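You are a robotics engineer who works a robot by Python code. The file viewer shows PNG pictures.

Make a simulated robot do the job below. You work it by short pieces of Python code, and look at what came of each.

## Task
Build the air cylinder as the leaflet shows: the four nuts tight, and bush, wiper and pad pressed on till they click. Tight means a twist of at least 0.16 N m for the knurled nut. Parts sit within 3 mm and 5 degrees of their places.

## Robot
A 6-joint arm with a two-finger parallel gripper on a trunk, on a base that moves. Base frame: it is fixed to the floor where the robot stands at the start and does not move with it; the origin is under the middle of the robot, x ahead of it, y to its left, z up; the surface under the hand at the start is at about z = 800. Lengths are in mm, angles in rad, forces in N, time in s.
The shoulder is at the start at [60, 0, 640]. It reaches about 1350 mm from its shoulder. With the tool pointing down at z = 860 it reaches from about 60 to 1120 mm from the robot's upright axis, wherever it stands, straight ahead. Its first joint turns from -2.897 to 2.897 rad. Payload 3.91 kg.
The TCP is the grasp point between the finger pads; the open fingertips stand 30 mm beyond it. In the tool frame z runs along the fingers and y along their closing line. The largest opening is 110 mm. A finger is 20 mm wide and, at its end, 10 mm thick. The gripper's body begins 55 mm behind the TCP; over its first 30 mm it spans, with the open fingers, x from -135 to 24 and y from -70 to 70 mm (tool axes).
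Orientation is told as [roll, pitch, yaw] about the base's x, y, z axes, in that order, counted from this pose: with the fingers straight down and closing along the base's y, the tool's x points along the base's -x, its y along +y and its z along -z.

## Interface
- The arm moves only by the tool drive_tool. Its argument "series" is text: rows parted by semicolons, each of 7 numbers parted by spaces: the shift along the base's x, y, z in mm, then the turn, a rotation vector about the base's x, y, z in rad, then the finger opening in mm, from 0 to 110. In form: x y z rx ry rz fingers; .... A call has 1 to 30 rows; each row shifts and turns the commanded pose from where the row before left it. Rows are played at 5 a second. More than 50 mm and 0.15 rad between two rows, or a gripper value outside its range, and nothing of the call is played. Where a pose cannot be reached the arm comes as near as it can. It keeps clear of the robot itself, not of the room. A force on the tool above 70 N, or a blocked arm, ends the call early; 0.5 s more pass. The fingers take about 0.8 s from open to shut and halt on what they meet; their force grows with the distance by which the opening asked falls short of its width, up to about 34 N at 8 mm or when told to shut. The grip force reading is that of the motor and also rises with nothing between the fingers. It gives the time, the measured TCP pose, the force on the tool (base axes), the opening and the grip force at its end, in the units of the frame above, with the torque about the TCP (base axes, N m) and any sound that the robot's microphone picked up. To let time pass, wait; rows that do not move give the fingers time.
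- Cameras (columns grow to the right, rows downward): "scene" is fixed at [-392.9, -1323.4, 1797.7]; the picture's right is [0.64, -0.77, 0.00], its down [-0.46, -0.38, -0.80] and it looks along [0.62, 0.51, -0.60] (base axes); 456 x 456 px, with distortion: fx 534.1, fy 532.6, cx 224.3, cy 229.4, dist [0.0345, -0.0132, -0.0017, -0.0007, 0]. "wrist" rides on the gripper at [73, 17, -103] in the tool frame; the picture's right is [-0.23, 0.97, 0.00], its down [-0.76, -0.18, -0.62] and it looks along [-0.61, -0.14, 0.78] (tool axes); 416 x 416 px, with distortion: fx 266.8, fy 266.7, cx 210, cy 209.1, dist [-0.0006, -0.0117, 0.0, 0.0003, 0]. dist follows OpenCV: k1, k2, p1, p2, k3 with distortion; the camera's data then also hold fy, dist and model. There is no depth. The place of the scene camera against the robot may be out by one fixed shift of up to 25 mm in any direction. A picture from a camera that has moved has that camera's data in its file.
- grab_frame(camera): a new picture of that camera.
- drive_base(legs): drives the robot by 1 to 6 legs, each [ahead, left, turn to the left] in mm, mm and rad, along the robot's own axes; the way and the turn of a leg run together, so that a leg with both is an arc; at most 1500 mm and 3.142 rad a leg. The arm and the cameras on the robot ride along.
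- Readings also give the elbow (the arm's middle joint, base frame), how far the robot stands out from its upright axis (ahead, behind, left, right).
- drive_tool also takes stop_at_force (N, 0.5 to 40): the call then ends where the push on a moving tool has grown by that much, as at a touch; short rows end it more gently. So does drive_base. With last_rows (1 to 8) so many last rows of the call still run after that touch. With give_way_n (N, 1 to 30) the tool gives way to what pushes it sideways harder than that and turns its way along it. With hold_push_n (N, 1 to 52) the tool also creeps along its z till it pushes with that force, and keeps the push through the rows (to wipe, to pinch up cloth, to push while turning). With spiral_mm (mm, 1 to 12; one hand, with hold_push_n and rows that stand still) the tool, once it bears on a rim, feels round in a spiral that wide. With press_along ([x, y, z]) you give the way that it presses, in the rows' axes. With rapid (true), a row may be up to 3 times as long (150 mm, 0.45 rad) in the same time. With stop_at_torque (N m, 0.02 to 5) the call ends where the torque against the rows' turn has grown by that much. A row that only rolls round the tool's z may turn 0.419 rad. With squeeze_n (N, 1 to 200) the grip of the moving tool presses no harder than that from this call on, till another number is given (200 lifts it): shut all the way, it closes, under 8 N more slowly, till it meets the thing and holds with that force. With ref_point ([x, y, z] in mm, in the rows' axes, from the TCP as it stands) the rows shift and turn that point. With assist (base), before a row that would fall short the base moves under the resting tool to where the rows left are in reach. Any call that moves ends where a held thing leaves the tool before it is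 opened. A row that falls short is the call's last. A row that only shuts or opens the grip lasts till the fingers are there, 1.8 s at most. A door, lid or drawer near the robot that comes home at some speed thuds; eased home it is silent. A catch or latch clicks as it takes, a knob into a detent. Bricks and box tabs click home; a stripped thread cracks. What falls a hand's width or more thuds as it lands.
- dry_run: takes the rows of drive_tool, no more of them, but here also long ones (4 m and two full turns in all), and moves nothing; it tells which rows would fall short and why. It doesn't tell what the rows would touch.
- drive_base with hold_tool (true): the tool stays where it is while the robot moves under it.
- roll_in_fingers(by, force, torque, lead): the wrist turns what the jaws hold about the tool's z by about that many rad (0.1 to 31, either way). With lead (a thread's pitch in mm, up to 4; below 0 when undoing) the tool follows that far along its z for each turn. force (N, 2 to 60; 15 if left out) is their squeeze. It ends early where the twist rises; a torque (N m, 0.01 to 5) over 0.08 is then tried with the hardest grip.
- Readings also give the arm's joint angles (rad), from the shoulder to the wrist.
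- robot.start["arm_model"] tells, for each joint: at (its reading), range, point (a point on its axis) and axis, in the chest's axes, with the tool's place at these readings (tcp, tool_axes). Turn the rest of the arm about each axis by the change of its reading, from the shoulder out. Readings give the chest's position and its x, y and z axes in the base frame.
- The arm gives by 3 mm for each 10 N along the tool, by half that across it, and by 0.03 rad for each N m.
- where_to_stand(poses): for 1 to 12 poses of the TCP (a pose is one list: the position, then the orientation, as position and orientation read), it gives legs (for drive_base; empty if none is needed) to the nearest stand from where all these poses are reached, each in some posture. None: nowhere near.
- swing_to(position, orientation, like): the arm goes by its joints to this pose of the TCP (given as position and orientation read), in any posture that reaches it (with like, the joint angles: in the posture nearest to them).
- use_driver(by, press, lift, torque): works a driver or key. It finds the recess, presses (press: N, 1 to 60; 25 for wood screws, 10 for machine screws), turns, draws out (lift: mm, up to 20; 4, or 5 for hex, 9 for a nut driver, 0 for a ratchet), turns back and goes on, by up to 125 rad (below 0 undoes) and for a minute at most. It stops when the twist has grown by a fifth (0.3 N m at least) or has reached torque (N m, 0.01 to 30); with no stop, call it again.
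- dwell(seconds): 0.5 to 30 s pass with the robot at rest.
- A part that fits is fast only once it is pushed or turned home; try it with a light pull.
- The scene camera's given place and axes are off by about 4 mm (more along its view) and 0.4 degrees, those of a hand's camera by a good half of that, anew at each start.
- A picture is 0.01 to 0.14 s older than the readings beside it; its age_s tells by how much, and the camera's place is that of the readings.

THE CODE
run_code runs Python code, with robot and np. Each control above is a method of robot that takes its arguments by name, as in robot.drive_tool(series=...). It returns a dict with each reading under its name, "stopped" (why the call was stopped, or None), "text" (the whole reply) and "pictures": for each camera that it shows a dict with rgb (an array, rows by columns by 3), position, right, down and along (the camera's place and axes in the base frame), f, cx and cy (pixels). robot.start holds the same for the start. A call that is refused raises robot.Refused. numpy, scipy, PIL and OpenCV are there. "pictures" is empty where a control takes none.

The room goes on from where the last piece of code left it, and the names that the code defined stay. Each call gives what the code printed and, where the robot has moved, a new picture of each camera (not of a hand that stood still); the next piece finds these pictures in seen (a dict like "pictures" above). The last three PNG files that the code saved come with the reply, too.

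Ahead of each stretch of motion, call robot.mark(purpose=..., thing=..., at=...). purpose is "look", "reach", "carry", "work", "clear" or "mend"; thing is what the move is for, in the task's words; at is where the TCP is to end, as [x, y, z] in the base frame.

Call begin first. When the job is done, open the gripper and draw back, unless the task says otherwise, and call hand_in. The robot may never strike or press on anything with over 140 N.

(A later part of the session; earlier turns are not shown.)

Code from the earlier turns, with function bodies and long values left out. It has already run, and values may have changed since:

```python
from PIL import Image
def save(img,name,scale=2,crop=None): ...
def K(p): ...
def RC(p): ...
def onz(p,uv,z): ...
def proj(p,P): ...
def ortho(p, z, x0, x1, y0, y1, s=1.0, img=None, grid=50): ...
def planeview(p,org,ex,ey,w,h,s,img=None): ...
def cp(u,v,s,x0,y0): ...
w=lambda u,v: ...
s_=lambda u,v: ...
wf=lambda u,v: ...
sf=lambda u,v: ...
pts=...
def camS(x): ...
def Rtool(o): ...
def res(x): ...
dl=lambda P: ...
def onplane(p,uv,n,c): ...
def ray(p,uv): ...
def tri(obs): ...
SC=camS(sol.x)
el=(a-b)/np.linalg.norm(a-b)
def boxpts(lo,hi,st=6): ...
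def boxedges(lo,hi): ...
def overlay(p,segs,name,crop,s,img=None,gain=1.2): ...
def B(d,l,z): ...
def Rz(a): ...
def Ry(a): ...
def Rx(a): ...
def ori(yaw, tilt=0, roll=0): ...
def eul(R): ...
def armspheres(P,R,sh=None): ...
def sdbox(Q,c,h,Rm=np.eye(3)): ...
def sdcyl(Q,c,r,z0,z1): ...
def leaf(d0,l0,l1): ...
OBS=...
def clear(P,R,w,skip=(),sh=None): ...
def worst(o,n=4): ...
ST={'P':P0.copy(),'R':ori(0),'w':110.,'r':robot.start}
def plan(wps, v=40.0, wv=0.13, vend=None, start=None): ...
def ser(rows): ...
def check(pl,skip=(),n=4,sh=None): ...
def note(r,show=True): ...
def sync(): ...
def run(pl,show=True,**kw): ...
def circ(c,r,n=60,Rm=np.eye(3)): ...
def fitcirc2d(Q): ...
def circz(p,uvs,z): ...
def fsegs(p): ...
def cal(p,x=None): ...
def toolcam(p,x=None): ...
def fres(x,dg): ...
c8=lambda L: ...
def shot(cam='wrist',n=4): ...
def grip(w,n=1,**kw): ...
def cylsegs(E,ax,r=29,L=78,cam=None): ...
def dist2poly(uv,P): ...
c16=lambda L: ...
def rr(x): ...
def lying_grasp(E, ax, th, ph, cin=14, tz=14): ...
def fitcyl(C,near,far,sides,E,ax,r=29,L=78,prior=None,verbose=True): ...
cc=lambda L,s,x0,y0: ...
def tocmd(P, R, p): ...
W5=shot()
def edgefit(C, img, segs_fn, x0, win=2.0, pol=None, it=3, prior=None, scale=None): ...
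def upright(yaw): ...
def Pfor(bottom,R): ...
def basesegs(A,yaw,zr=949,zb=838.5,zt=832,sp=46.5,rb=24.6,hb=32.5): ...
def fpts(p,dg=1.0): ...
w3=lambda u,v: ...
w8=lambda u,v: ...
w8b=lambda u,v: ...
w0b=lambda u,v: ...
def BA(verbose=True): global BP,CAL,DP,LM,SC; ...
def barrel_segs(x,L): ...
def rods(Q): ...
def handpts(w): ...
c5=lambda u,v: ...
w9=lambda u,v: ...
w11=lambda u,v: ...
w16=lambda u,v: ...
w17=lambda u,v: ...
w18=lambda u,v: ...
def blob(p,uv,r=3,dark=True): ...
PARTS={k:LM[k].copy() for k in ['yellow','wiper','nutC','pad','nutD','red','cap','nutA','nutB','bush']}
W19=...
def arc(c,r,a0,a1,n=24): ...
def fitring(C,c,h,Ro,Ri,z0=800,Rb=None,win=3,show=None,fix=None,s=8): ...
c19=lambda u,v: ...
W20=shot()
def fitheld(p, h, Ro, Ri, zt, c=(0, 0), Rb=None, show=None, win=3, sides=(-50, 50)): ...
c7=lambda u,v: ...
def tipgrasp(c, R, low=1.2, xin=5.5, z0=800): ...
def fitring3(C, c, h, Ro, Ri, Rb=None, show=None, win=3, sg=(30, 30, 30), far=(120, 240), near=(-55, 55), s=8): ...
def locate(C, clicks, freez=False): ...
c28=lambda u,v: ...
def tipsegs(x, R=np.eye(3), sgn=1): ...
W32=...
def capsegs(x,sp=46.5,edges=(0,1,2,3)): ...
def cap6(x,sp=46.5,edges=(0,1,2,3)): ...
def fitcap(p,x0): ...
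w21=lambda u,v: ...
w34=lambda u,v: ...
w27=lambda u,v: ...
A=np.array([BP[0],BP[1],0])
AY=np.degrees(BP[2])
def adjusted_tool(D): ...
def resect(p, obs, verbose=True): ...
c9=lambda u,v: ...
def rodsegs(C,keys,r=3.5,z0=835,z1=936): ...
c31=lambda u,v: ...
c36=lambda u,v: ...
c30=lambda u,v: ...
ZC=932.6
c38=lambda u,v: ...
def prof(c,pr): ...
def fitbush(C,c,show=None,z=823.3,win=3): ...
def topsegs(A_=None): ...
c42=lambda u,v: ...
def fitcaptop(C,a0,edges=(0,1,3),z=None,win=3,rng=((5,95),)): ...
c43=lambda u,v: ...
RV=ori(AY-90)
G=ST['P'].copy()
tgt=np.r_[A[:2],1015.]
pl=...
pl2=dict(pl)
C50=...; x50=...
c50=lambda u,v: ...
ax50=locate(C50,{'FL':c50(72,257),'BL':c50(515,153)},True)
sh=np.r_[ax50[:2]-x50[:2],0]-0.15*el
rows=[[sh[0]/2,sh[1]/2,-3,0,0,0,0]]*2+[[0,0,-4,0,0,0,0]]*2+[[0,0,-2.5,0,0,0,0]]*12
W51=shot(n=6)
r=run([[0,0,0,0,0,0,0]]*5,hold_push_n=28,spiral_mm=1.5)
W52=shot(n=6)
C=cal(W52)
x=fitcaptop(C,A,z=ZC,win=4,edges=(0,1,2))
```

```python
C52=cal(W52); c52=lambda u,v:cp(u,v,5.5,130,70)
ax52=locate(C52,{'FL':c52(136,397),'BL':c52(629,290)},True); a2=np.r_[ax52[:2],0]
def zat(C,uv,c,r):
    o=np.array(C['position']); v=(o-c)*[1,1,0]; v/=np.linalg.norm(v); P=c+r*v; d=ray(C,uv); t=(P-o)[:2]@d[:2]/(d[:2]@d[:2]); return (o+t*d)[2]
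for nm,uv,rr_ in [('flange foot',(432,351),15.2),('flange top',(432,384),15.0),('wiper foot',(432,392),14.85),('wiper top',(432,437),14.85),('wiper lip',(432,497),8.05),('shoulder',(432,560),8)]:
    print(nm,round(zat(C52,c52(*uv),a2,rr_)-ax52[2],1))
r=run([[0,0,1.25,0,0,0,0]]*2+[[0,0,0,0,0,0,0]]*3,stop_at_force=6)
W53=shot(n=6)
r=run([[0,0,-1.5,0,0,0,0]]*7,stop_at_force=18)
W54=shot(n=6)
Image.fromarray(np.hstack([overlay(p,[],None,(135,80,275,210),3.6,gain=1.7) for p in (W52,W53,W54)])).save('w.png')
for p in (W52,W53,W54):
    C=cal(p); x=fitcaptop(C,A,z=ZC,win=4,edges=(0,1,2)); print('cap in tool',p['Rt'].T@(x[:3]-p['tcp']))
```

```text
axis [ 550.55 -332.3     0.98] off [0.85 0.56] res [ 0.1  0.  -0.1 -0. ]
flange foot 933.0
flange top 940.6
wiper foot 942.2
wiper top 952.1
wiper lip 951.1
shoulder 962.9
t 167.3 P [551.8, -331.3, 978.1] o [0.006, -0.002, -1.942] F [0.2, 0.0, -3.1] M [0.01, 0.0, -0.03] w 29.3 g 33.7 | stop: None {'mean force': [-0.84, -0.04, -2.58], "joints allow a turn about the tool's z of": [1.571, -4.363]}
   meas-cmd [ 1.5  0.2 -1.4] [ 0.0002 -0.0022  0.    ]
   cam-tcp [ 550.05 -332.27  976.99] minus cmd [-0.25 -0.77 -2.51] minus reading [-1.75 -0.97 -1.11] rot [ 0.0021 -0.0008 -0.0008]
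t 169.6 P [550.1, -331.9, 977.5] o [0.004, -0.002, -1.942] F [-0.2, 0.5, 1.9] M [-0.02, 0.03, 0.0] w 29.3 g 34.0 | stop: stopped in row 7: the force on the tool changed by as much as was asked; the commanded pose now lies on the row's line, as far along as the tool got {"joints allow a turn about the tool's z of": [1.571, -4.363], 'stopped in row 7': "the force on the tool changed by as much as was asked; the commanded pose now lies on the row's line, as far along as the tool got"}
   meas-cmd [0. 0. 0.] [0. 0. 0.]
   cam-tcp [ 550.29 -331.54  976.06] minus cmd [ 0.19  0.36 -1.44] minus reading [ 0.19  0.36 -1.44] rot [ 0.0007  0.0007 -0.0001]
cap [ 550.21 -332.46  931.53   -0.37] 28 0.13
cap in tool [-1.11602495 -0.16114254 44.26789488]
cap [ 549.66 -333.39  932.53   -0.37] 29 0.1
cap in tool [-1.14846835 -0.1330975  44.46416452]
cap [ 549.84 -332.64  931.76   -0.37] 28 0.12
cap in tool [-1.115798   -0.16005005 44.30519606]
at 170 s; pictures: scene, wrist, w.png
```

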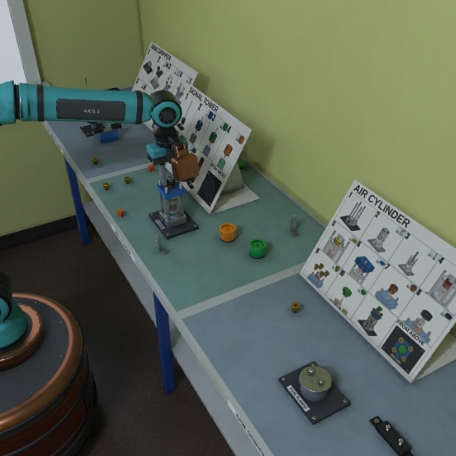

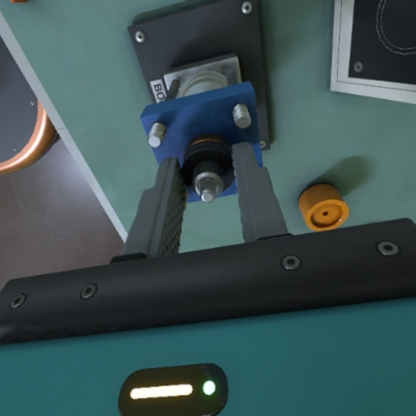

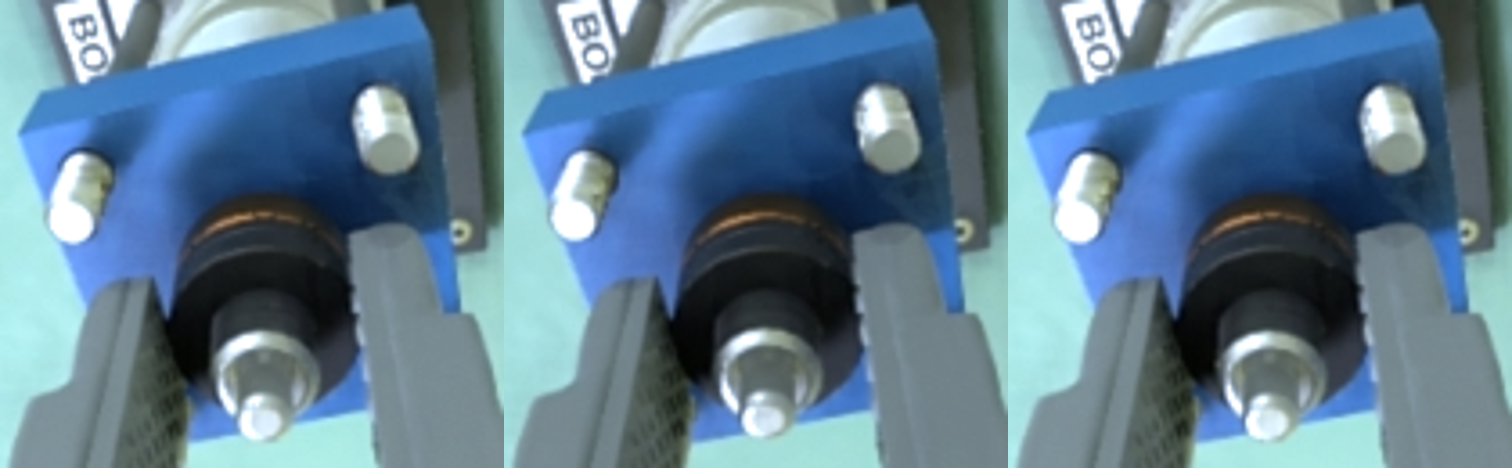

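```python
NUTS_ON={}
def assy(Q):
    o=[rods(Q),sdbox(Q,A+[0,0,866],np.array([32,32,66.6]),Rz(BP[2])),sdcyl(Q,A,8,800,964.5),sdcyl(Q,A,4,800,974),sdcyl(Q,A,15.2,800,952)]
    for k,z in NUTS_ON.items(): o.append(sdcyl(Q,LM['rod'+k],11.2,932,z))
    return np.min(o,0)
OBS['assy']=assy
G=ST['P'].copy(); nB=PARTS['nutB']; RN=ori(AY-45+35)
for y in (AY-10,AY-45): print(worst(clear(np.r_[nB[:2],841],ori(y),40,skip=('table',)),3))
RN=ori(AY-45)
robot.mark(purpose='clear',thing='wiper',at=(G+[0,0,45]).tolist())
r=grip(38)
pl=plan([(G+[0,0,36],RV,38),(G+[14,55,48],ori(AY-85),38),(np.r_[nB[:2]+[-15,-60],945],RN,38),(np.r_[nB[:2],886],RN,38)],v=[22,35,44,30],wv=.145)
if check(pl)>4:
    robot.mark(purpose='reach',thing='knurled nut',at=pl['Q'][-1].tolist())
    r=run(pl); W55=shot(n=8); C55=cal(W55); overlay(C55,[],'w.png',(165,95,250,180),10,gain=1.3)
```

```text
[('leafST/box', 61.3), ('leaf3/box', 142.2), ('leafST/fing', 145.2)]
[('leafST/box', 77.8), ('assy/box', 131.3), ('leafST/fing', 131.9)]
t 170.1 P [551.1, -330.3, 975.9] o [0.01, -0.005, -1.942] F [-0.2, 0.5, -0.5] M [-0.03, -0.01, -0.02] w 37.8 g 0.1 | stop: None {'mean force': [-0.6, 0.03, 0.62], "joints allow a turn about the tool's z of": [1.571, -4.363]}
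   meas-cmd [ 1.   1.6 -1.6] [-0.005  -0.0045  0.    ]
13 rows; clear [('assy/fing', 9.6), ('table/fing', 56.0), ('assy/box', 68.3), ('assy/body', 71.9)]
t 173.6 P [621.2, -45.4, 886.3] o [0.006, -0.004, -1.159] F [0.2, -1.0, 0.7] M [-0.01, -0.01, -0.02] w 37.8 g 0.0 | stop: None {"joints allow a turn about the tool's z of": [1.92, -4.014]}
   meas-cmd [1.28 0.67 0.3 ] [-0.0013 -0.0071 -0.0006]
   cam-tcp [621.07 -45.64 884.37] minus cmd [ 1.15  0.44 -1.63] minus reading [-0.13 -0.24 -1.93] rot [-0.0026 -0.0055 -0.0007]
at 174 s; pictures: scene, wrist, w.png
```

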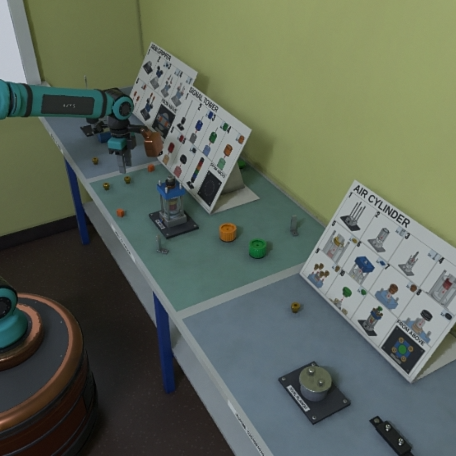

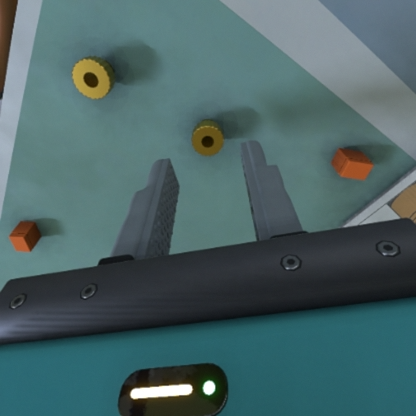

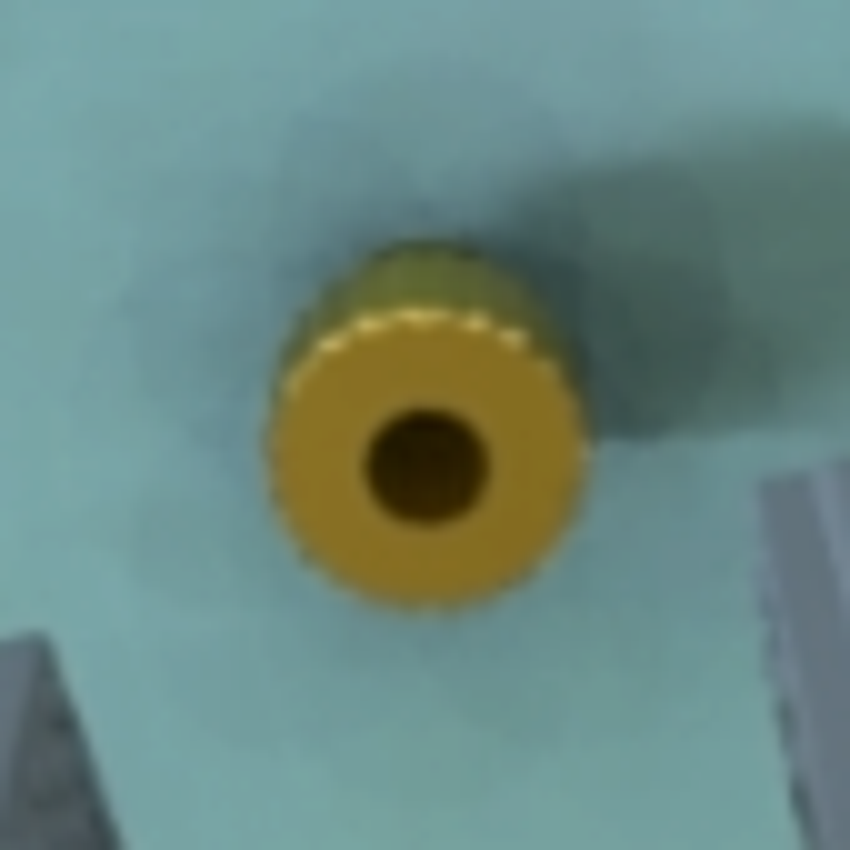

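```python
def fitnut(C,c,win=3,sz=0.01,R=10.8,show=None,verbose=True):
    def segs(x):
        v=np.array(C['position'])[:2]-x[:2]; a=np.degrees(np.arctan2(v[1],v[0]))
        return [circ(x[:3],x[4],20),arc(x[:3],x[3],a+110,a+250,18)]
    x0=np.r_[c,R,4.1]; pr=lambda x:(x-x0)/np.array([9,9,sz,.15,.3])
    x,n,e=edgefit(C,C['rgb'],segs,x0,win=win,it=2,prior=pr); x,n,e=edgefit(C,C['rgb'],segs,x,win=1.5,it=2,prior=pr)
    if verbose: print('nut',x.round(2),n,round(e,2))
    if show: u=proj(C,x[:3])[0].astype(int); overlay(C,segs(x),show,(u[0]-45,u[1]-50,u[0]+45,u[1]+40),8)
    return x
obs=[]
for p in (W19,W20,W32):
    C=cal(p); u=blob(p,proj(C,[464.7,-843.8,821])[0],7 if p is not W32 else 4); obs.append((C,u))
print('nutD',tri(obs))
uB=cp(427,466,10,165,95); print('nutB',tri([(C55,uB),(DP['W0'],pts['nutB'][0]),(SC,pts['nutB'][1])]))
xn=fitnut(C55,onz(C55,uB,821.),show='w.png')
uA=blob(W55,[91,79],9); print('nutA',onz(C55,uA,821))
C=cal(W5); cD=tri(obs)[0]; u=proj(C,cD-[0,0,10])[0].astype(int)
a=overlay(C,[circ(cD,10.8),circ(cD-[0,0,10],10.8),circ(np.r_[cD[:2],800],7.5)],None,(u[0]-16,u[1]-16,u[0]+16,u[1]+16),20);b=overlay(C,[],None,(u[0]-16,u[1]-16,u[0]+16,u[1]+16),20);Image.fromarray(np.hstack([a,b])).save('w2.png')
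```

```text
nutD (array([ 463.80263347, -844.50518231,  820.13163251]), [array([1.02851744, 2.20911095]), array([ 1.53428335, -0.30139351]), array([1.33210334, 0.42727994])])
nutB (array([620.16561879, -46.04221704, 820.26557256]), [array([-1.09189417, -0.60452752]), array([0.05224784, 0.3505139 ]), array([0.11281274, 0.00865274])])
nut [620.92 -46.13 821.    10.47   4.05] 39 0.01
nutA [547.71266784 -21.15503351 821.        ]
at 174 s; pictures: w.png, w2.png
```

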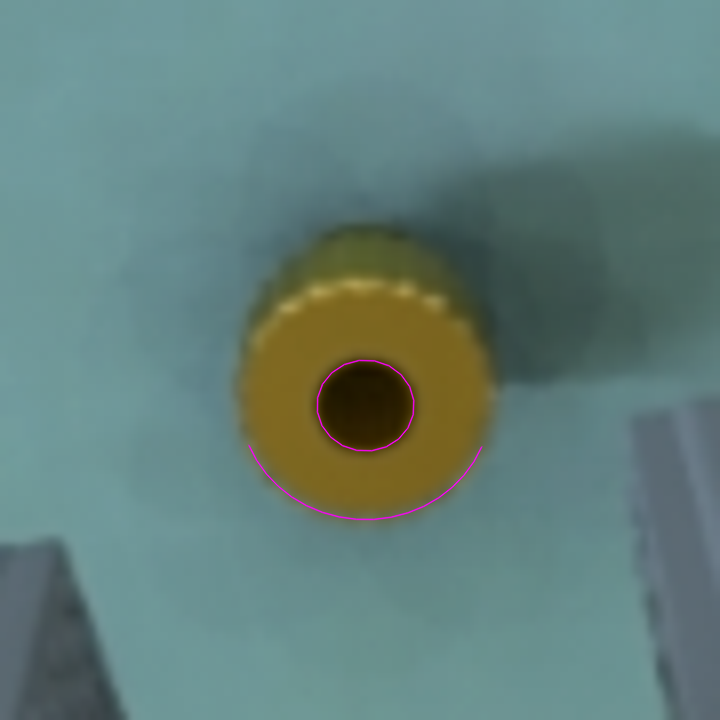

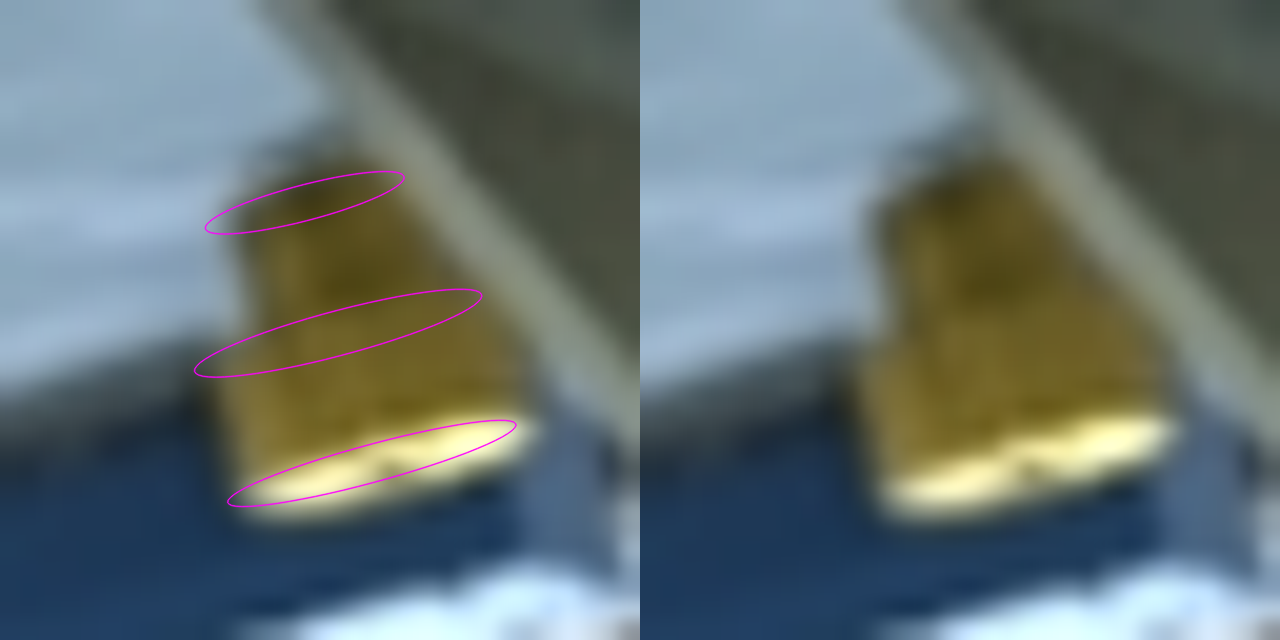

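```python
def fitnut_tool(p,c=(0,0,21.5),sz=0.7,show=None,R=10.55):
    T=toolcam(p)
    def segs(x): return [circ(x[:3],4.05,20),arc(x[:3],R,135,235,14),arc(x[:3],R+.1,-35,60,14)]
    x0=np.array(c,float); pr=lambda x:(x-x0)/np.array([9,9,sz])
    x,n,e=edgefit(T,p['rgb'],lambda x:segs(x)[:2],x0,win=3.5,it=3,prior=pr); x,n,e=edgefit(T,p['rgb'],lambda x:segs(x)[:2],x,win=1.5,it=2,prior=pr)
    print('nut in tool',x.round(2),n,round(e,2))
    if show: overlay(T,segs(x),show,(160,120,260,215),8)
    return x
Pg=np.r_[xn[:2],842.]; Pc,Rc=tocmd(Pg,RN,W55)
robot.mark(purpose='reach',thing='knurled nut',at=Pg.tolist())
r=run(plan([(Pc,Rc,32)],v=16))
W56=shot(n=6); hn=fitnut_tool(W56,(0,0,(W56['tcp'][2]+W56['read'][2])/2-820.7),show='w.png')
```

```text
t 174.8 P [619.9, -46.7, 843.5] o [0.0, 0.005, -1.158] F [-0.4, -0.3, -0.5] M [0.02, 0.02, 0.03] w 32.6 g 0.1 | stop: None {"joints allow a turn about the tool's z of": [1.92, -4.014]}
   meas-cmd [ 0.12 -0.14 -0.13] [ 0.002  -0.0035 -0.0003]
   cam-tcp [619.86 -47.34 842.45] minus cmd [ 0.09 -0.77 -1.19] minus reading [-0.04 -0.64 -1.05] rot [ 0.0015 -0.0014 -0.0001]
nut in tool [ 0.22  0.9  22.23] 35 0.1
at 175 s; pictures: scene, wrist, w.png
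```

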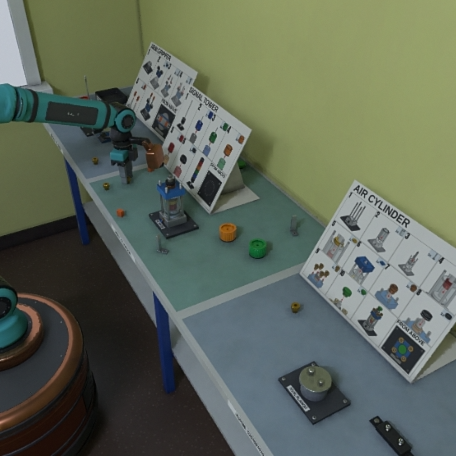

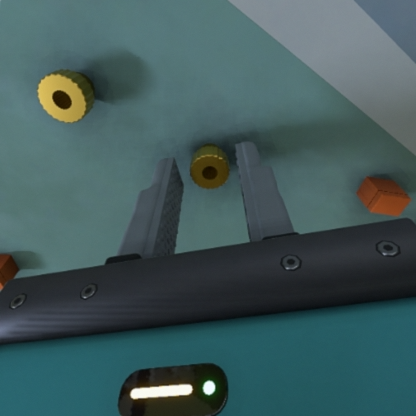

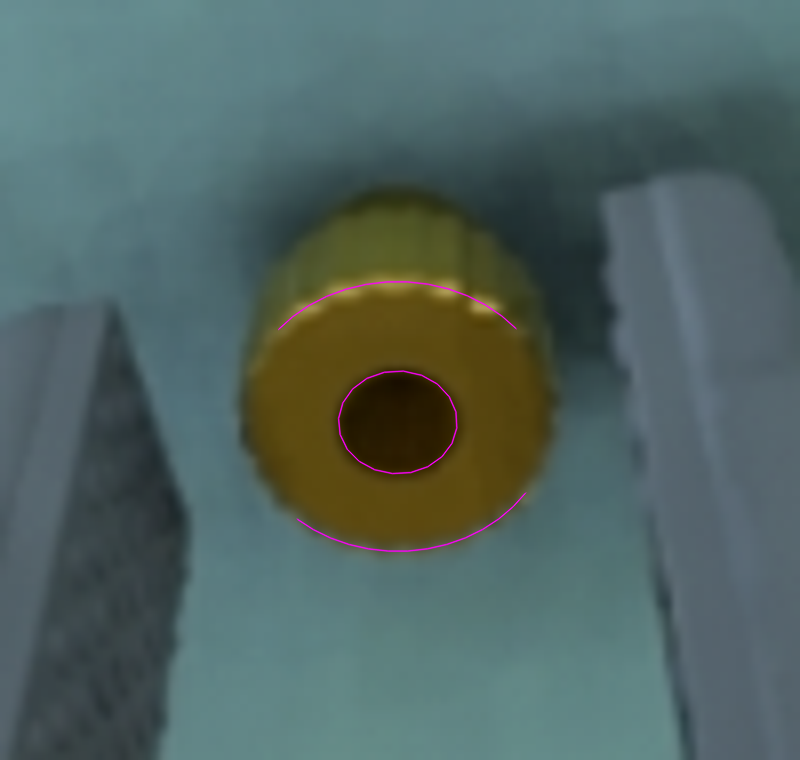

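```python
r=grip(0)
W57=shot(n=6); hn=fitnut_tool(W57,hn)
G=ST['P'].copy(); T_=LM['rodFL']*[1,1,0]; tgt=T_+[0,0,1017.]; R1=ori(AY)
pl=plan([(G+[-2,-5,35],RN),(np.r_[G[:2]*.5+T_[:2]*.5,990],ori(AY-20)),(tgt+[6,25,20],R1),(tgt+[0,0,14],R1),(tgt,R1)],v=[18,40,40,20,9])
pl2=dict(pl);pl2['W']=pl['W']*0+21
if 18<r['gripper_width']<23 and check(pl2,skip=('table',))>10:
    robot.mark(purpose='carry',thing='knurled nut',at=tgt.tolist())
    r=run(pl); W58=shot(n=8); C58=cal(W58); hn=fitnut_tool(W58,hn,sz=.3)
    a=overlay(C58,topsegs()[1:],None,(115,85,255,205),5);b=overlay(W58,[],None,(115,85,255,205),5);Image.fromarray(np.hstack([a,b])).save('w.png')
```

```text
t 175.7 P [620.0, -46.9, 843.6] o [0.0, 0.003, -1.158] F [-0.2, -0.2, 0.9] M [-0.01, -0.02, 0.01] w 20.4 g 34.1 | stop: None {'mean force': [-0.11, 0.2, 0.14], "joints allow a turn about the tool's z of": [1.92, -4.014]}
   meas-cmd [ 0.22 -0.34 -0.03] [ 0.0002 -0.0043 -0.0003]
   cam-tcp [619.97 -47.62 842.59] minus cmd [ 0.19 -1.05 -1.04] minus reading [-0.03 -0.72 -1.01] rot [ 0.0008 -0.0006 -0.0002]
nut in tool [ 0.03 -0.07 22.58] 35 0.11
14 rows; clear [('assy/fing', 16.1), ('leafST/box', 82.4), ('assy/body', 98.0), ('assy/box', 106.3)]
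t 179.2 P [535.7, -304.0, 1015.5] o [0.007, -0.004, -0.373] F [-0.3, 1.6, -0.7] M [0.02, 0.03, -0.01] w 20.4 g 34.4 | stop: None {"joints allow a turn about the tool's z of": [3.142, -2.793]}
   meas-cmd [-0.81 -1.3  -1.5 ] [ 0.0051 -0.0063 -0.    ]
   cam-tcp [ 535.61 -304.41 1015.52] minus cmd [-0.9  -1.71 -1.48] minus reading [-0.09 -0.41  0.02] rot [ 0.0053 -0.0039 -0.    ]
nut in tool [-0.11 -0.08 22.55] 32 0.13
at 179 s; pictures: scene, wrist, w.png
```

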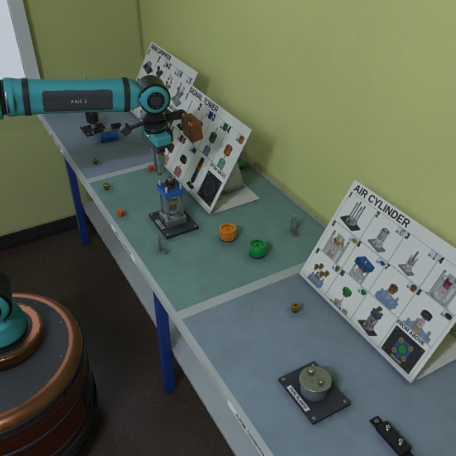

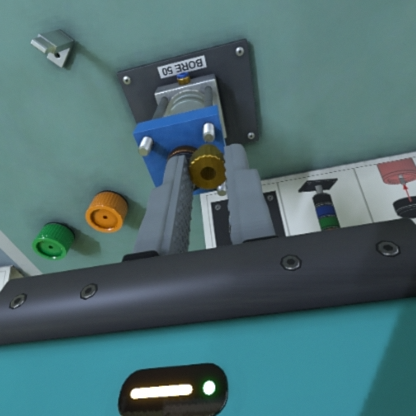

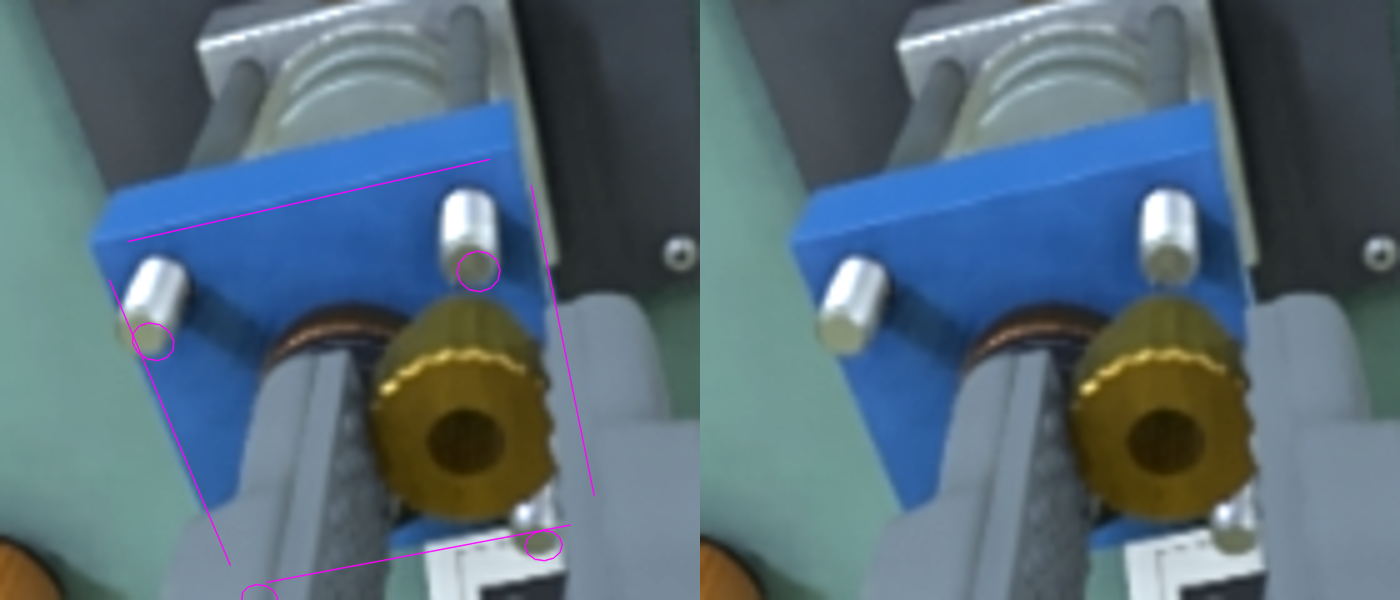

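```python
c58=lambda u,v:cp(u,v,5,115,85)
ax=locate(C58,{'FR':c58(141,335),'FL':c58(470,264),'BL':c58(536,540)},True)
def rodpos(k,ax): return LM['rod'+k]+np.r_[ax[:2]-A[:2],ax[2]]
nb=W58['tcp']+W58['Rt']@(hn+[0,0,21]); sh=rodpos('FL',ax)-nb; print('need',sh)
robot.mark(purpose='carry',thing='knurled nut',at=(W58['tcp']+sh).tolist())
n=int((-sh[2]-5)//5)
rows=[[sh[0]/2,sh[1]/2,-5,0,0,0,0]]*2+[[0,0,-5,0,0,0,0]]*(n-2)+[[0,0,-2,0,0,0,0]]*13
r=run(rows,stop_at_force=4)
W59=shot(n=8); C59=cal(W59); fitnut_tool(W59,hn,sz=.3)
a=overlay(C59,topsegs()[1:],None,(105,95,255,215),4.8);b=overlay(W59,[],None,(105,95,255,215),4.8);Image.fromarray(np.hstack([a,b])).save('w.png')
```

```text
axis [ 547.86 -333.15    0.52] off [-1.84 -0.29] res [ 0.2 -0.1 -0.2 -0.1  0.   0.1]
need [ -1.1852805    1.29492471 -22.16063502]
t 181.5 P [535.4, -302.0, 993.0] o [0.007, -0.004, -0.373] F [-0.3, 0.3, -0.2] M [-0.01, 0.02, 0.03] w 20.4 g 34.4 | stop: stopped in row 9: the force on the tool changed by as much as was asked; the commanded pose now lies on the row's line, as far along as the tool got {"joints allow a turn about the tool's z of": [3.142, -2.793], 'stopped in row 9': "the force on the tool changed by as much as was asked; the commanded pose now lies on the row's line, as far along as the tool got"}
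   meas-cmd [0. 0. 0.] [0. 0. 0.]
   cam-tcp [ 534.98 -303.09  993.04] minus cmd [-0.42 -1.09  0.04] minus reading [-0.42 -1.09  0.04] rot [ 0.      0.0022 -0.001 ]
nut in tool [-0.06 -0.05 22.32] 34 0.13
at 182 s; pictures: scene, wrist, w.png
```

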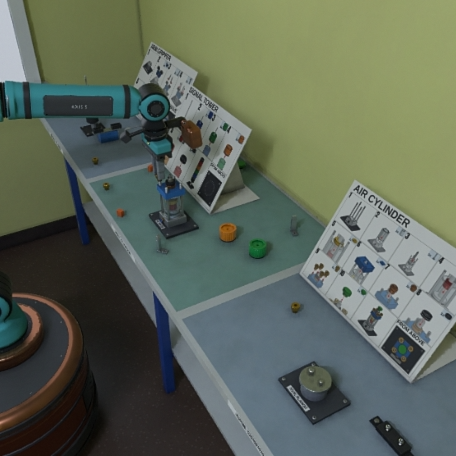

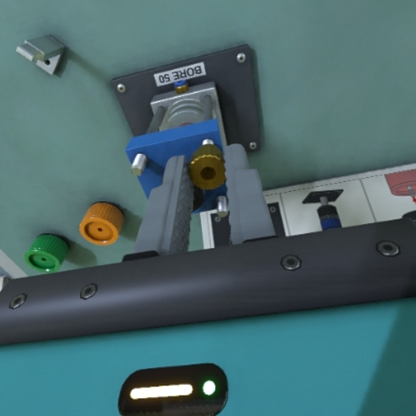

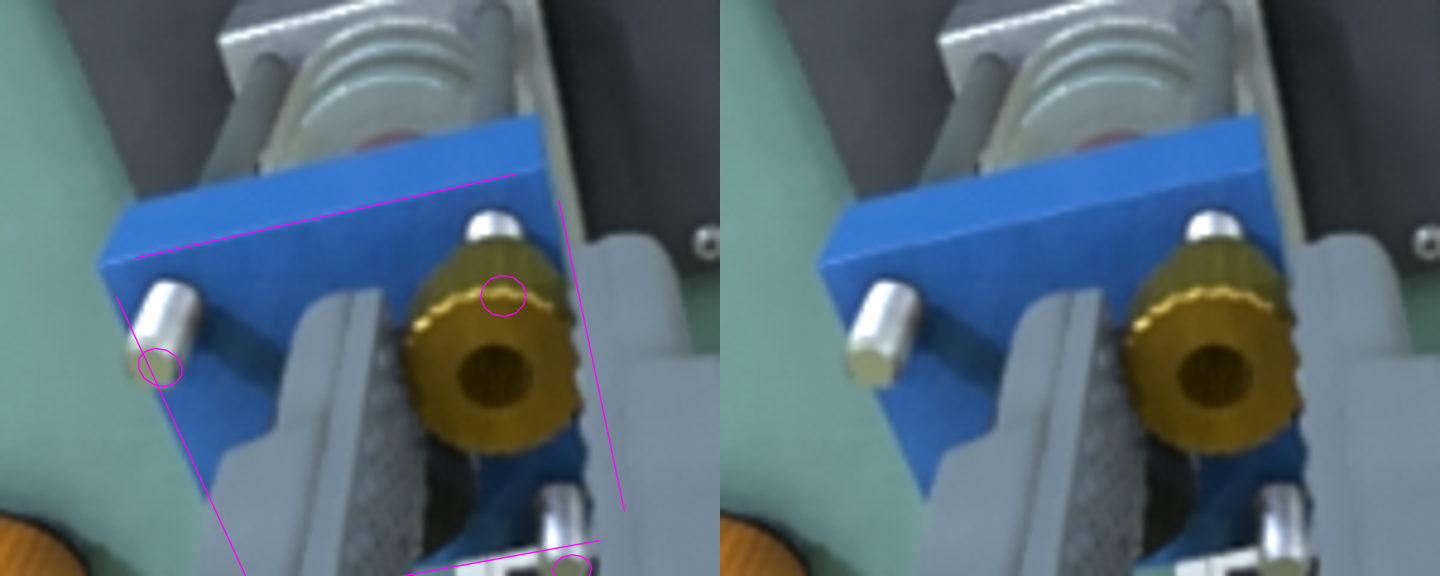

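```python
overlay(W59,[],'w.png',(115,125,245,225),9,gain=1.3)
c59=lambda u,v:cp(u,v,4.8,105,95)
ax=locate(C59,{'FR':c59(152,368),'BL':c59(565,567)},True)
xc=fitcaptop(C59,ax,edges=(0,),z=ZC+ax[2])
nb=W59['tcp']+W59['Rt']@(np.array([-.06,-.05,22.4])+[0,0,21]); sh=rodpos('FL',ax)-nb; print('need',sh,dl(sh))
```

```text
axis [ 549.15 -333.87   -0.44] off [-0.55 -1.01] res [ 0.1 -0.3 -0.1  0.3]
cap [ 549.62 -334.05  932.17   -0.37] 12 0.07
need [ 0.76511782 -0.77019125 -0.78361761] [ 0.99652194 -0.43074803 -0.78361761]
at 182 s; pictures: w.png
```

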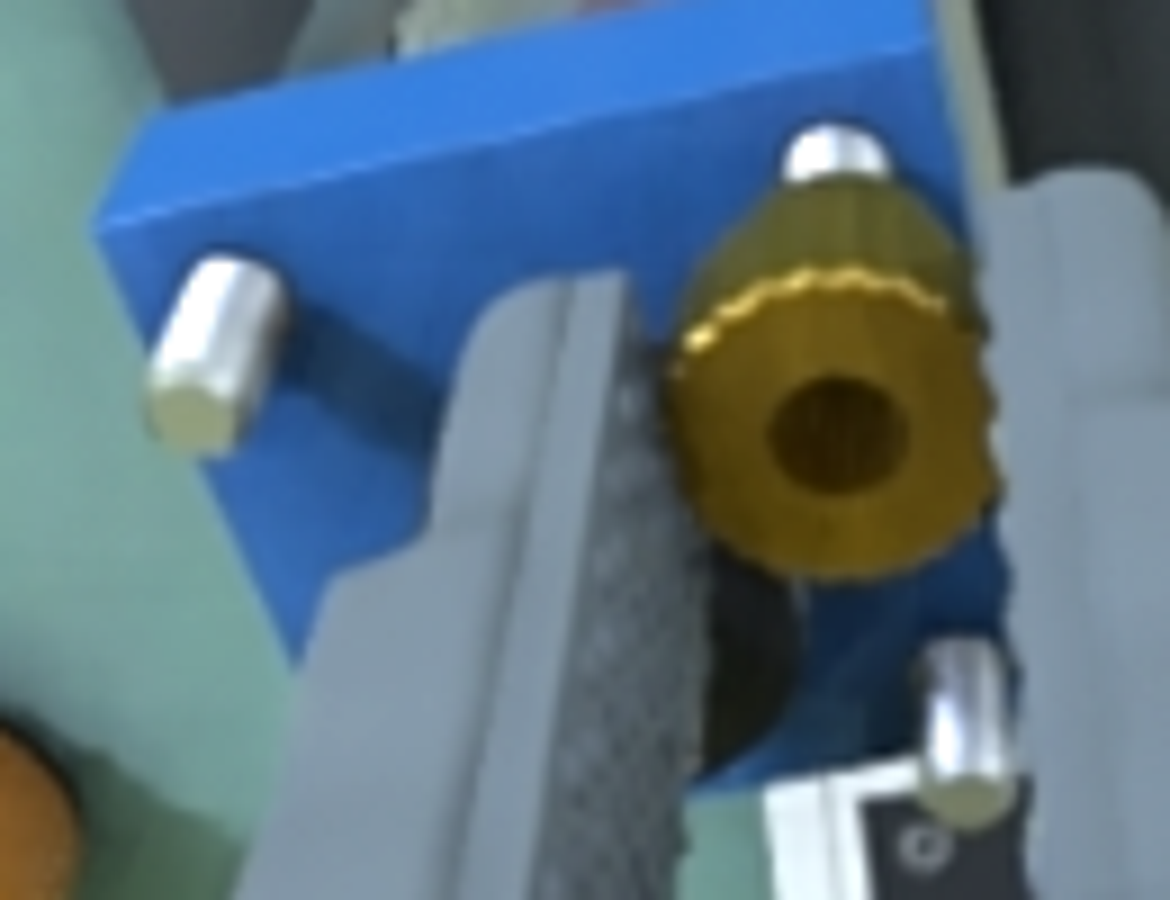

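```python
robot.mark(purpose='work',thing='knurled nut',at=(W59['tcp']+sh).tolist())
r=run([[sh[0]*.8,sh[1]*.8,0,0,0,0,0]])
r=run([[0,0,0,0,0,0,0]]*5,hold_push_n=8,spiral_mm=1.5); sync()
W60=shot(n=8); C60=cal(W60); fitnut_tool(W60,hn,sz=.3)
overlay(W60,[],'w.png',(105,110,255,245),7,gain=1.3);
```

```text
t 182.0 P [535.4, -301.8, 992.7] o [0.005, -0.006, -0.374] F [-1.1, -0.6, 0.4] M [-0.02, 0.01, 0.0] w 20.4 g 33.8 | stop: None {"joints allow a turn about the tool's z of": [3.142, -2.793]}
   meas-cmd [-0.61  0.82 -0.3 ] [-0.0026 -0.0011 -0.001 ]
t 199.9 P [536.9, -302.5, 982.9] o [0.005, -0.005, -0.369] F [1.2, 0.6, 8.1] M [0.0, 0.02, -0.03] w 20.1 g 34.2 | stop: None {'mean force': [1.35, -1.5, 7.29], "joints allow a turn about the tool's z of": [3.142, -2.793], 'the tool went since the first touch': [-0.1, 0.0, -0.2]}
   meas-cmd [  0.89   0.12 -10.1 ] [-0.0022 -0.0002  0.004 ]
   cam-tcp [ 535.69 -301.93  981.04] minus cmd [-1.21  0.57 -1.86] minus reading [-1.21  0.57 -1.86] rot [-0.0002 -0.0008  0.0016]
nut in tool [-0.28  0.03 22.22] 34 0.12
at 200 s; pictures: scene, wrist, w.png
```

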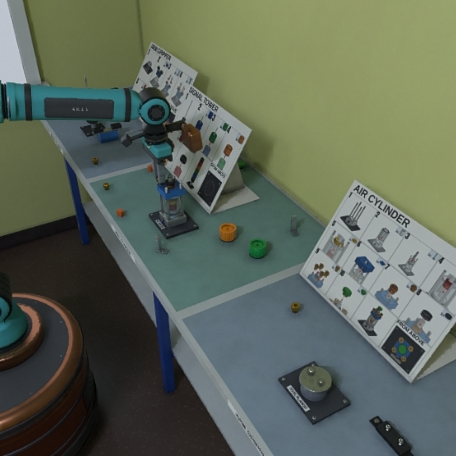

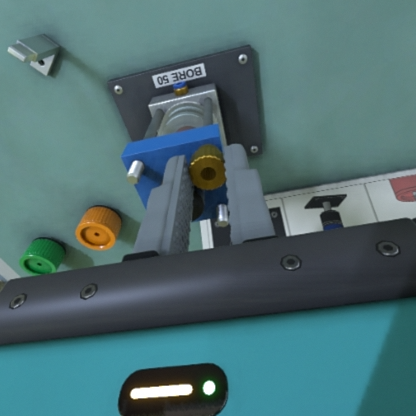

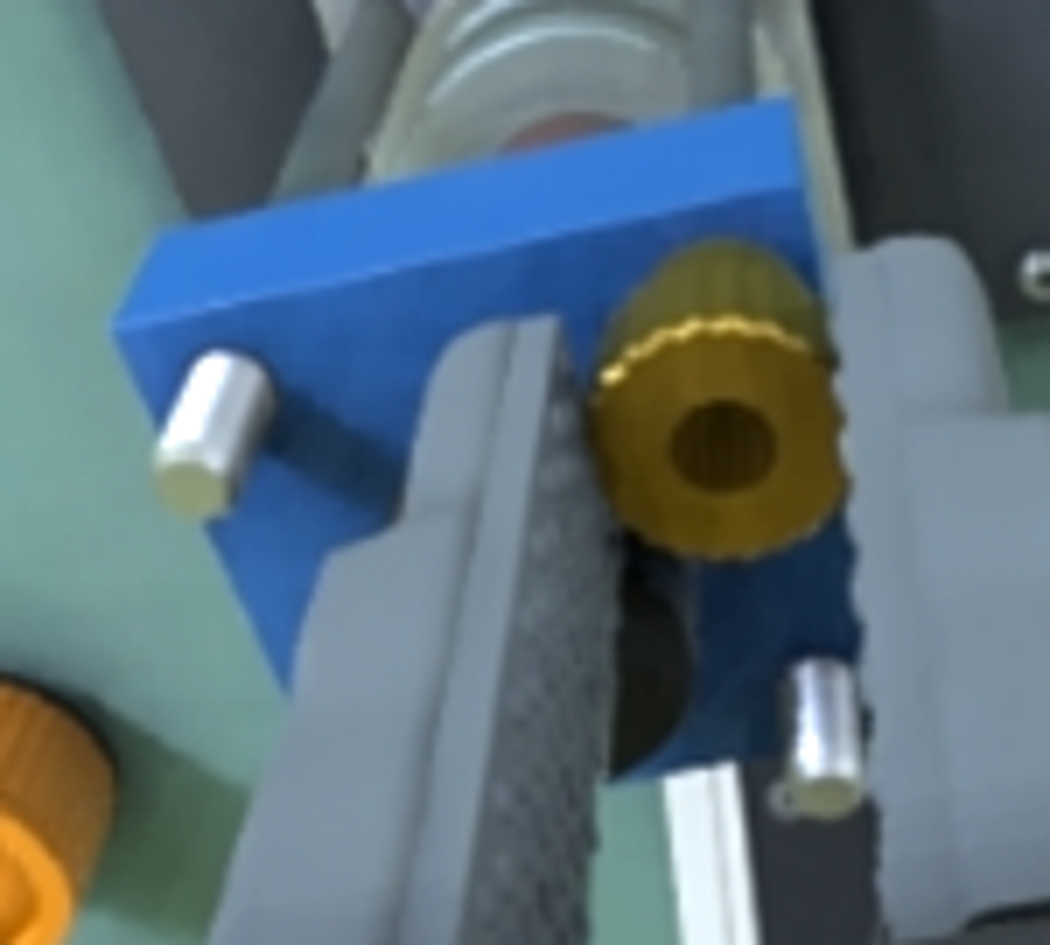

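```python
def caprel(p,edges=(0,1,2,3),win=3,verbose=False):
    pass
y0=np.degrees(eul(ST['R'])[2]); print(y0)
for yy in (AY,AY-7,AY-45,AY-83,AY-88):
    print(round(yy-AY+45),[worst(clear(np.r_[LM['rodFL'][:2],z],ori(yy),w_+1.8),1) for z,w_ in((981,20.4),(981,25.5),(976,25.5))])
d=-np.radians(83)
r=run([[0,0,0,0,0,d/6,0]]*6+[[0,0,0,0,0,0,0]]*2,hold_push_n=5,stop_at_torque=0.15); sync()
W61=shot(n=8); C61=cal(W61); fitnut_tool(W61,hn,sz=.3)
overlay(C61,topsegs()[1:],'w.png',(140,105,300,245),6.5,gain=1.3);
```

```text
-21.14214264032738
45 [[('assy/fing', -1.0)], [('assy/fing', -1.0)], [('assy/fing', -1.9)]]
38 [[('assy/fing', 0.8)], [('assy/fing', 0.7)], [('assy/fing', 0.7)]]
0 [[('assy/fing', 7.5)], [('assy/fing', 10.0)], [('assy/fing', 9.8)]]
-38 [[('assy/fing', 0.8)], [('assy/fing', 0.7)], [('assy/fing', 0.7)]]
-43 [[('assy/fing', -1.0)], [('assy/fing', -1.0)], [('assy/fing', -1.1)]]
t 201.7 P [537.4, -302.1, 982.6] o [0.004, -0.003, -1.826] F [2.2, 1.8, 4.9] M [-0.06, 0.03, 0.03] w 20.1 g 33.9 | stop: None {'mean force': [3.05, 2.99, 4.56], "joints allow a turn about the tool's z of": [1.745, -4.189]}
   meas-cmd [ 0.5  0.4 -0.3] [ 0.0022  0.0005 -0.0084]
   cam-tcp [ 537.09 -302.47  981.71] minus cmd [-0.31 -0.37 -0.89] minus reading [-0.31 -0.37 -0.89] rot [-0.0001 -0.0013  0.0021]
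nut in tool [-0.41  0.02 22.53] 35 0.1
at 202 s; pictures: scene, wrist, w.png
```

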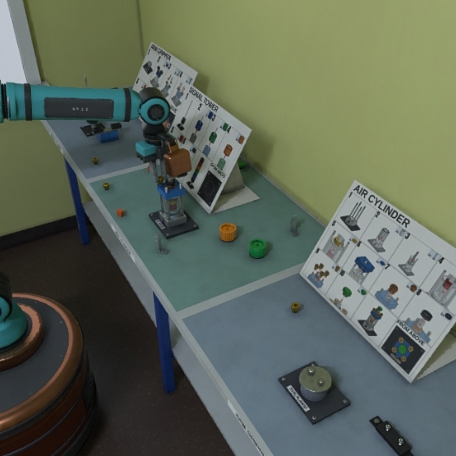

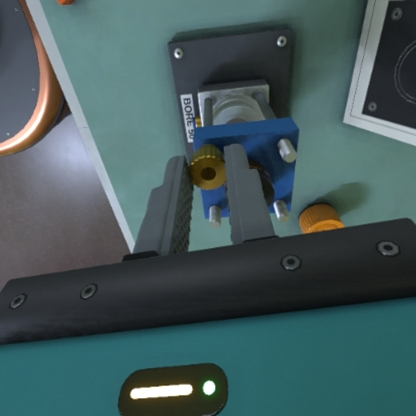

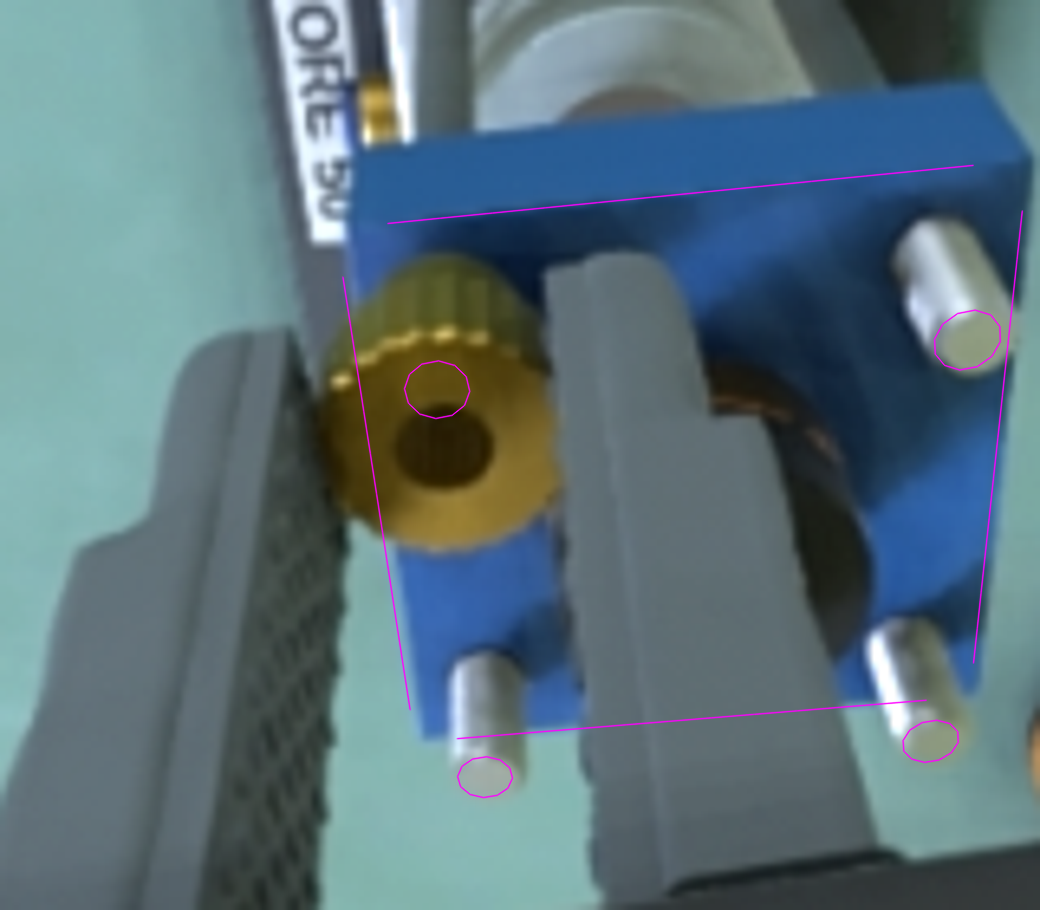

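```python
def fitrods(C,keys,a0=None,win=2.5,sz=1.2):
    a0=np.r_[A[:2],0.] if a0 is None else a0
    def segs(x):
        s=[]
        for k in keys:
            c=rodpos(k,x); v=np.array(C['position'])[:2]-c[:2]; a=np.degrees(np.arctan2(v[1],v[0]))
            s+=[arc(c,2.95,a-70,a+70,9)]+[np.linspace(q[3],q[-4],6) for q in cylsegs(c-[0,0,14],[0,0,1],3.9,13,cam=C)[2:]]
        return s
    x,n,e=edgefit(C,C['rgb'],segs,a0,win=win,it=4,prior=lambda x:(x-a0)/np.array([3,3,sz])); return x
def nutz(p,k,ax,hn_):
    # height of the nut's top: its centre ray against the rod's axis
    C=cal(p); uv=proj(toolcam(p),hn_)[0]; c=rodpos(k,ax); o=np.array(C['position']); d=ray(C,uv); t=(c-o)[:2]@d[:2]/(d[:2]@d[:2]); X=o+t*d
    return X[2]-ax[2],np.linalg.norm((X-c)[:2])
c60=lambda u,v:cp(u,v,7,105,110); c61=lambda u,v:cp(u,v,6.5,140,105)
a60=locate(C60,{'FR':c60(193,489),'BL':c60(827,797)},True); a61=locate(C61,{'BL':c61(972,345),'FR':c61(488,780),'BR':c61(935,745)},True)
print(nutz(W60,'FL',a60,np.array([-.28,.03,22.22])),nutz(W61,'FL',a61,np.array([-.41,.02,22.53])))
print(W60['tcp'][2]-a60[2],W61['tcp'][2]-a61[2], rodpos('FL',a61)-W61['tcp'])
```

```text
axis [ 549.34 -332.1    -0.29] off [-0.37  0.75] res [-0.1  0.2  0.1 -0.2]
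axis [ 549.92 -333.29    0.22] off [ 0.22 -0.43] res [-0.  -0.1  0.1  0.1 -0.1 -0. ]
(np.float64(959.091355779853), np.float64(0.009319258010151614)) (np.float64(958.4373964499581), np.float64(0.26460247611303844))
981.3340761340046 981.49757709887 [ -0.36769366  -0.65622109 -32.20264324]
at 202 s; pictures: none, as the robot has not moved
```

```python
SR=0.418; WO=26.; WG=17.5
def stroke_rows(lead=1.25,pre=(0,0,0),extra=0.,wg=None,wprev=None):
    wg=WG if wg is None else wg; dz=-lead*SR/(2*np.pi)
    R_=[[0,0,0,0,0,0,WO]]
    if extra or np.any(pre): R_+=[[pre[0],pre[1],pre[2],0,0,extra,WO]]
    R_+=[[0,0,0,0,0,SR,WO]]*3+[[0,0,0,0,0,0,WO],[0,0,0,0,0,0,wg]]+[[0,0,0,0,0,-SR,wg]]*3+[[0,0,0,0,0,0,wg]]
    return R_
robot.mark(purpose='work',thing='knurled nut',at=np.r_[LM['rodFL'][:2],977.].tolist())
rows=stroke_rows(pre=(-.35,-.6,0),extra=np.radians(2))+stroke_rows()
print(robot.dry_run(series=ser(rows))['text'])
t0=ST['r']['t']; r=run(rows,stop_at_torque=0.12)
if not r['stopped']: r=run(stroke_rows()*3,stop_at_torque=0.12)
W62=shot(n=8); C62=cal(W62); h62=fitnut_tool(W62,(0,0,23),sz=1.5,show='w2.png')
overlay(C62,topsegs()[1:],'w.png',(140,105,300,245),6.5,gain=1.3);
```

```text
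every row is in reach
t 207.9 P [536.9, -302.8, 979.4] o [0.002, 0.0, -1.791] F [2.1, 3.8, 0.6] M [0.11, -0.07, -0.01] w 21.0 g 12.5 | stop: None {"joints allow a turn about the tool's z of": [1.745, -4.189]}
   meas-cmd [-0.15 -0.1  -3.2 ] [0.0034 0.0013 0.0001]
t 216.8 P [537.3, -302.4, 980.9] o [0.008, -0.003, -1.787] F [2.3, 3.0, 0.7] M [0.09, -0.15, 0.01] w 21.0 g 12.3 | stop: None {"joints allow a turn about the tool's z of": [1.745, -4.189]}
   meas-cmd [ 0.25  0.3  -1.7 ] [-0.0009 -0.0039  0.0041]
   cam-tcp [ 537.57 -302.62  979.6 ] minus cmd [ 0.52  0.08 -3.  ] minus reading [ 0.27 -0.22 -1.3 ] rot [ 0.0003 -0.004   0.0056]
nut in tool [-0.06  0.03 21.91] 34 0.11
at 217 s; pictures: scene, wrist, w2.png, w.png
```

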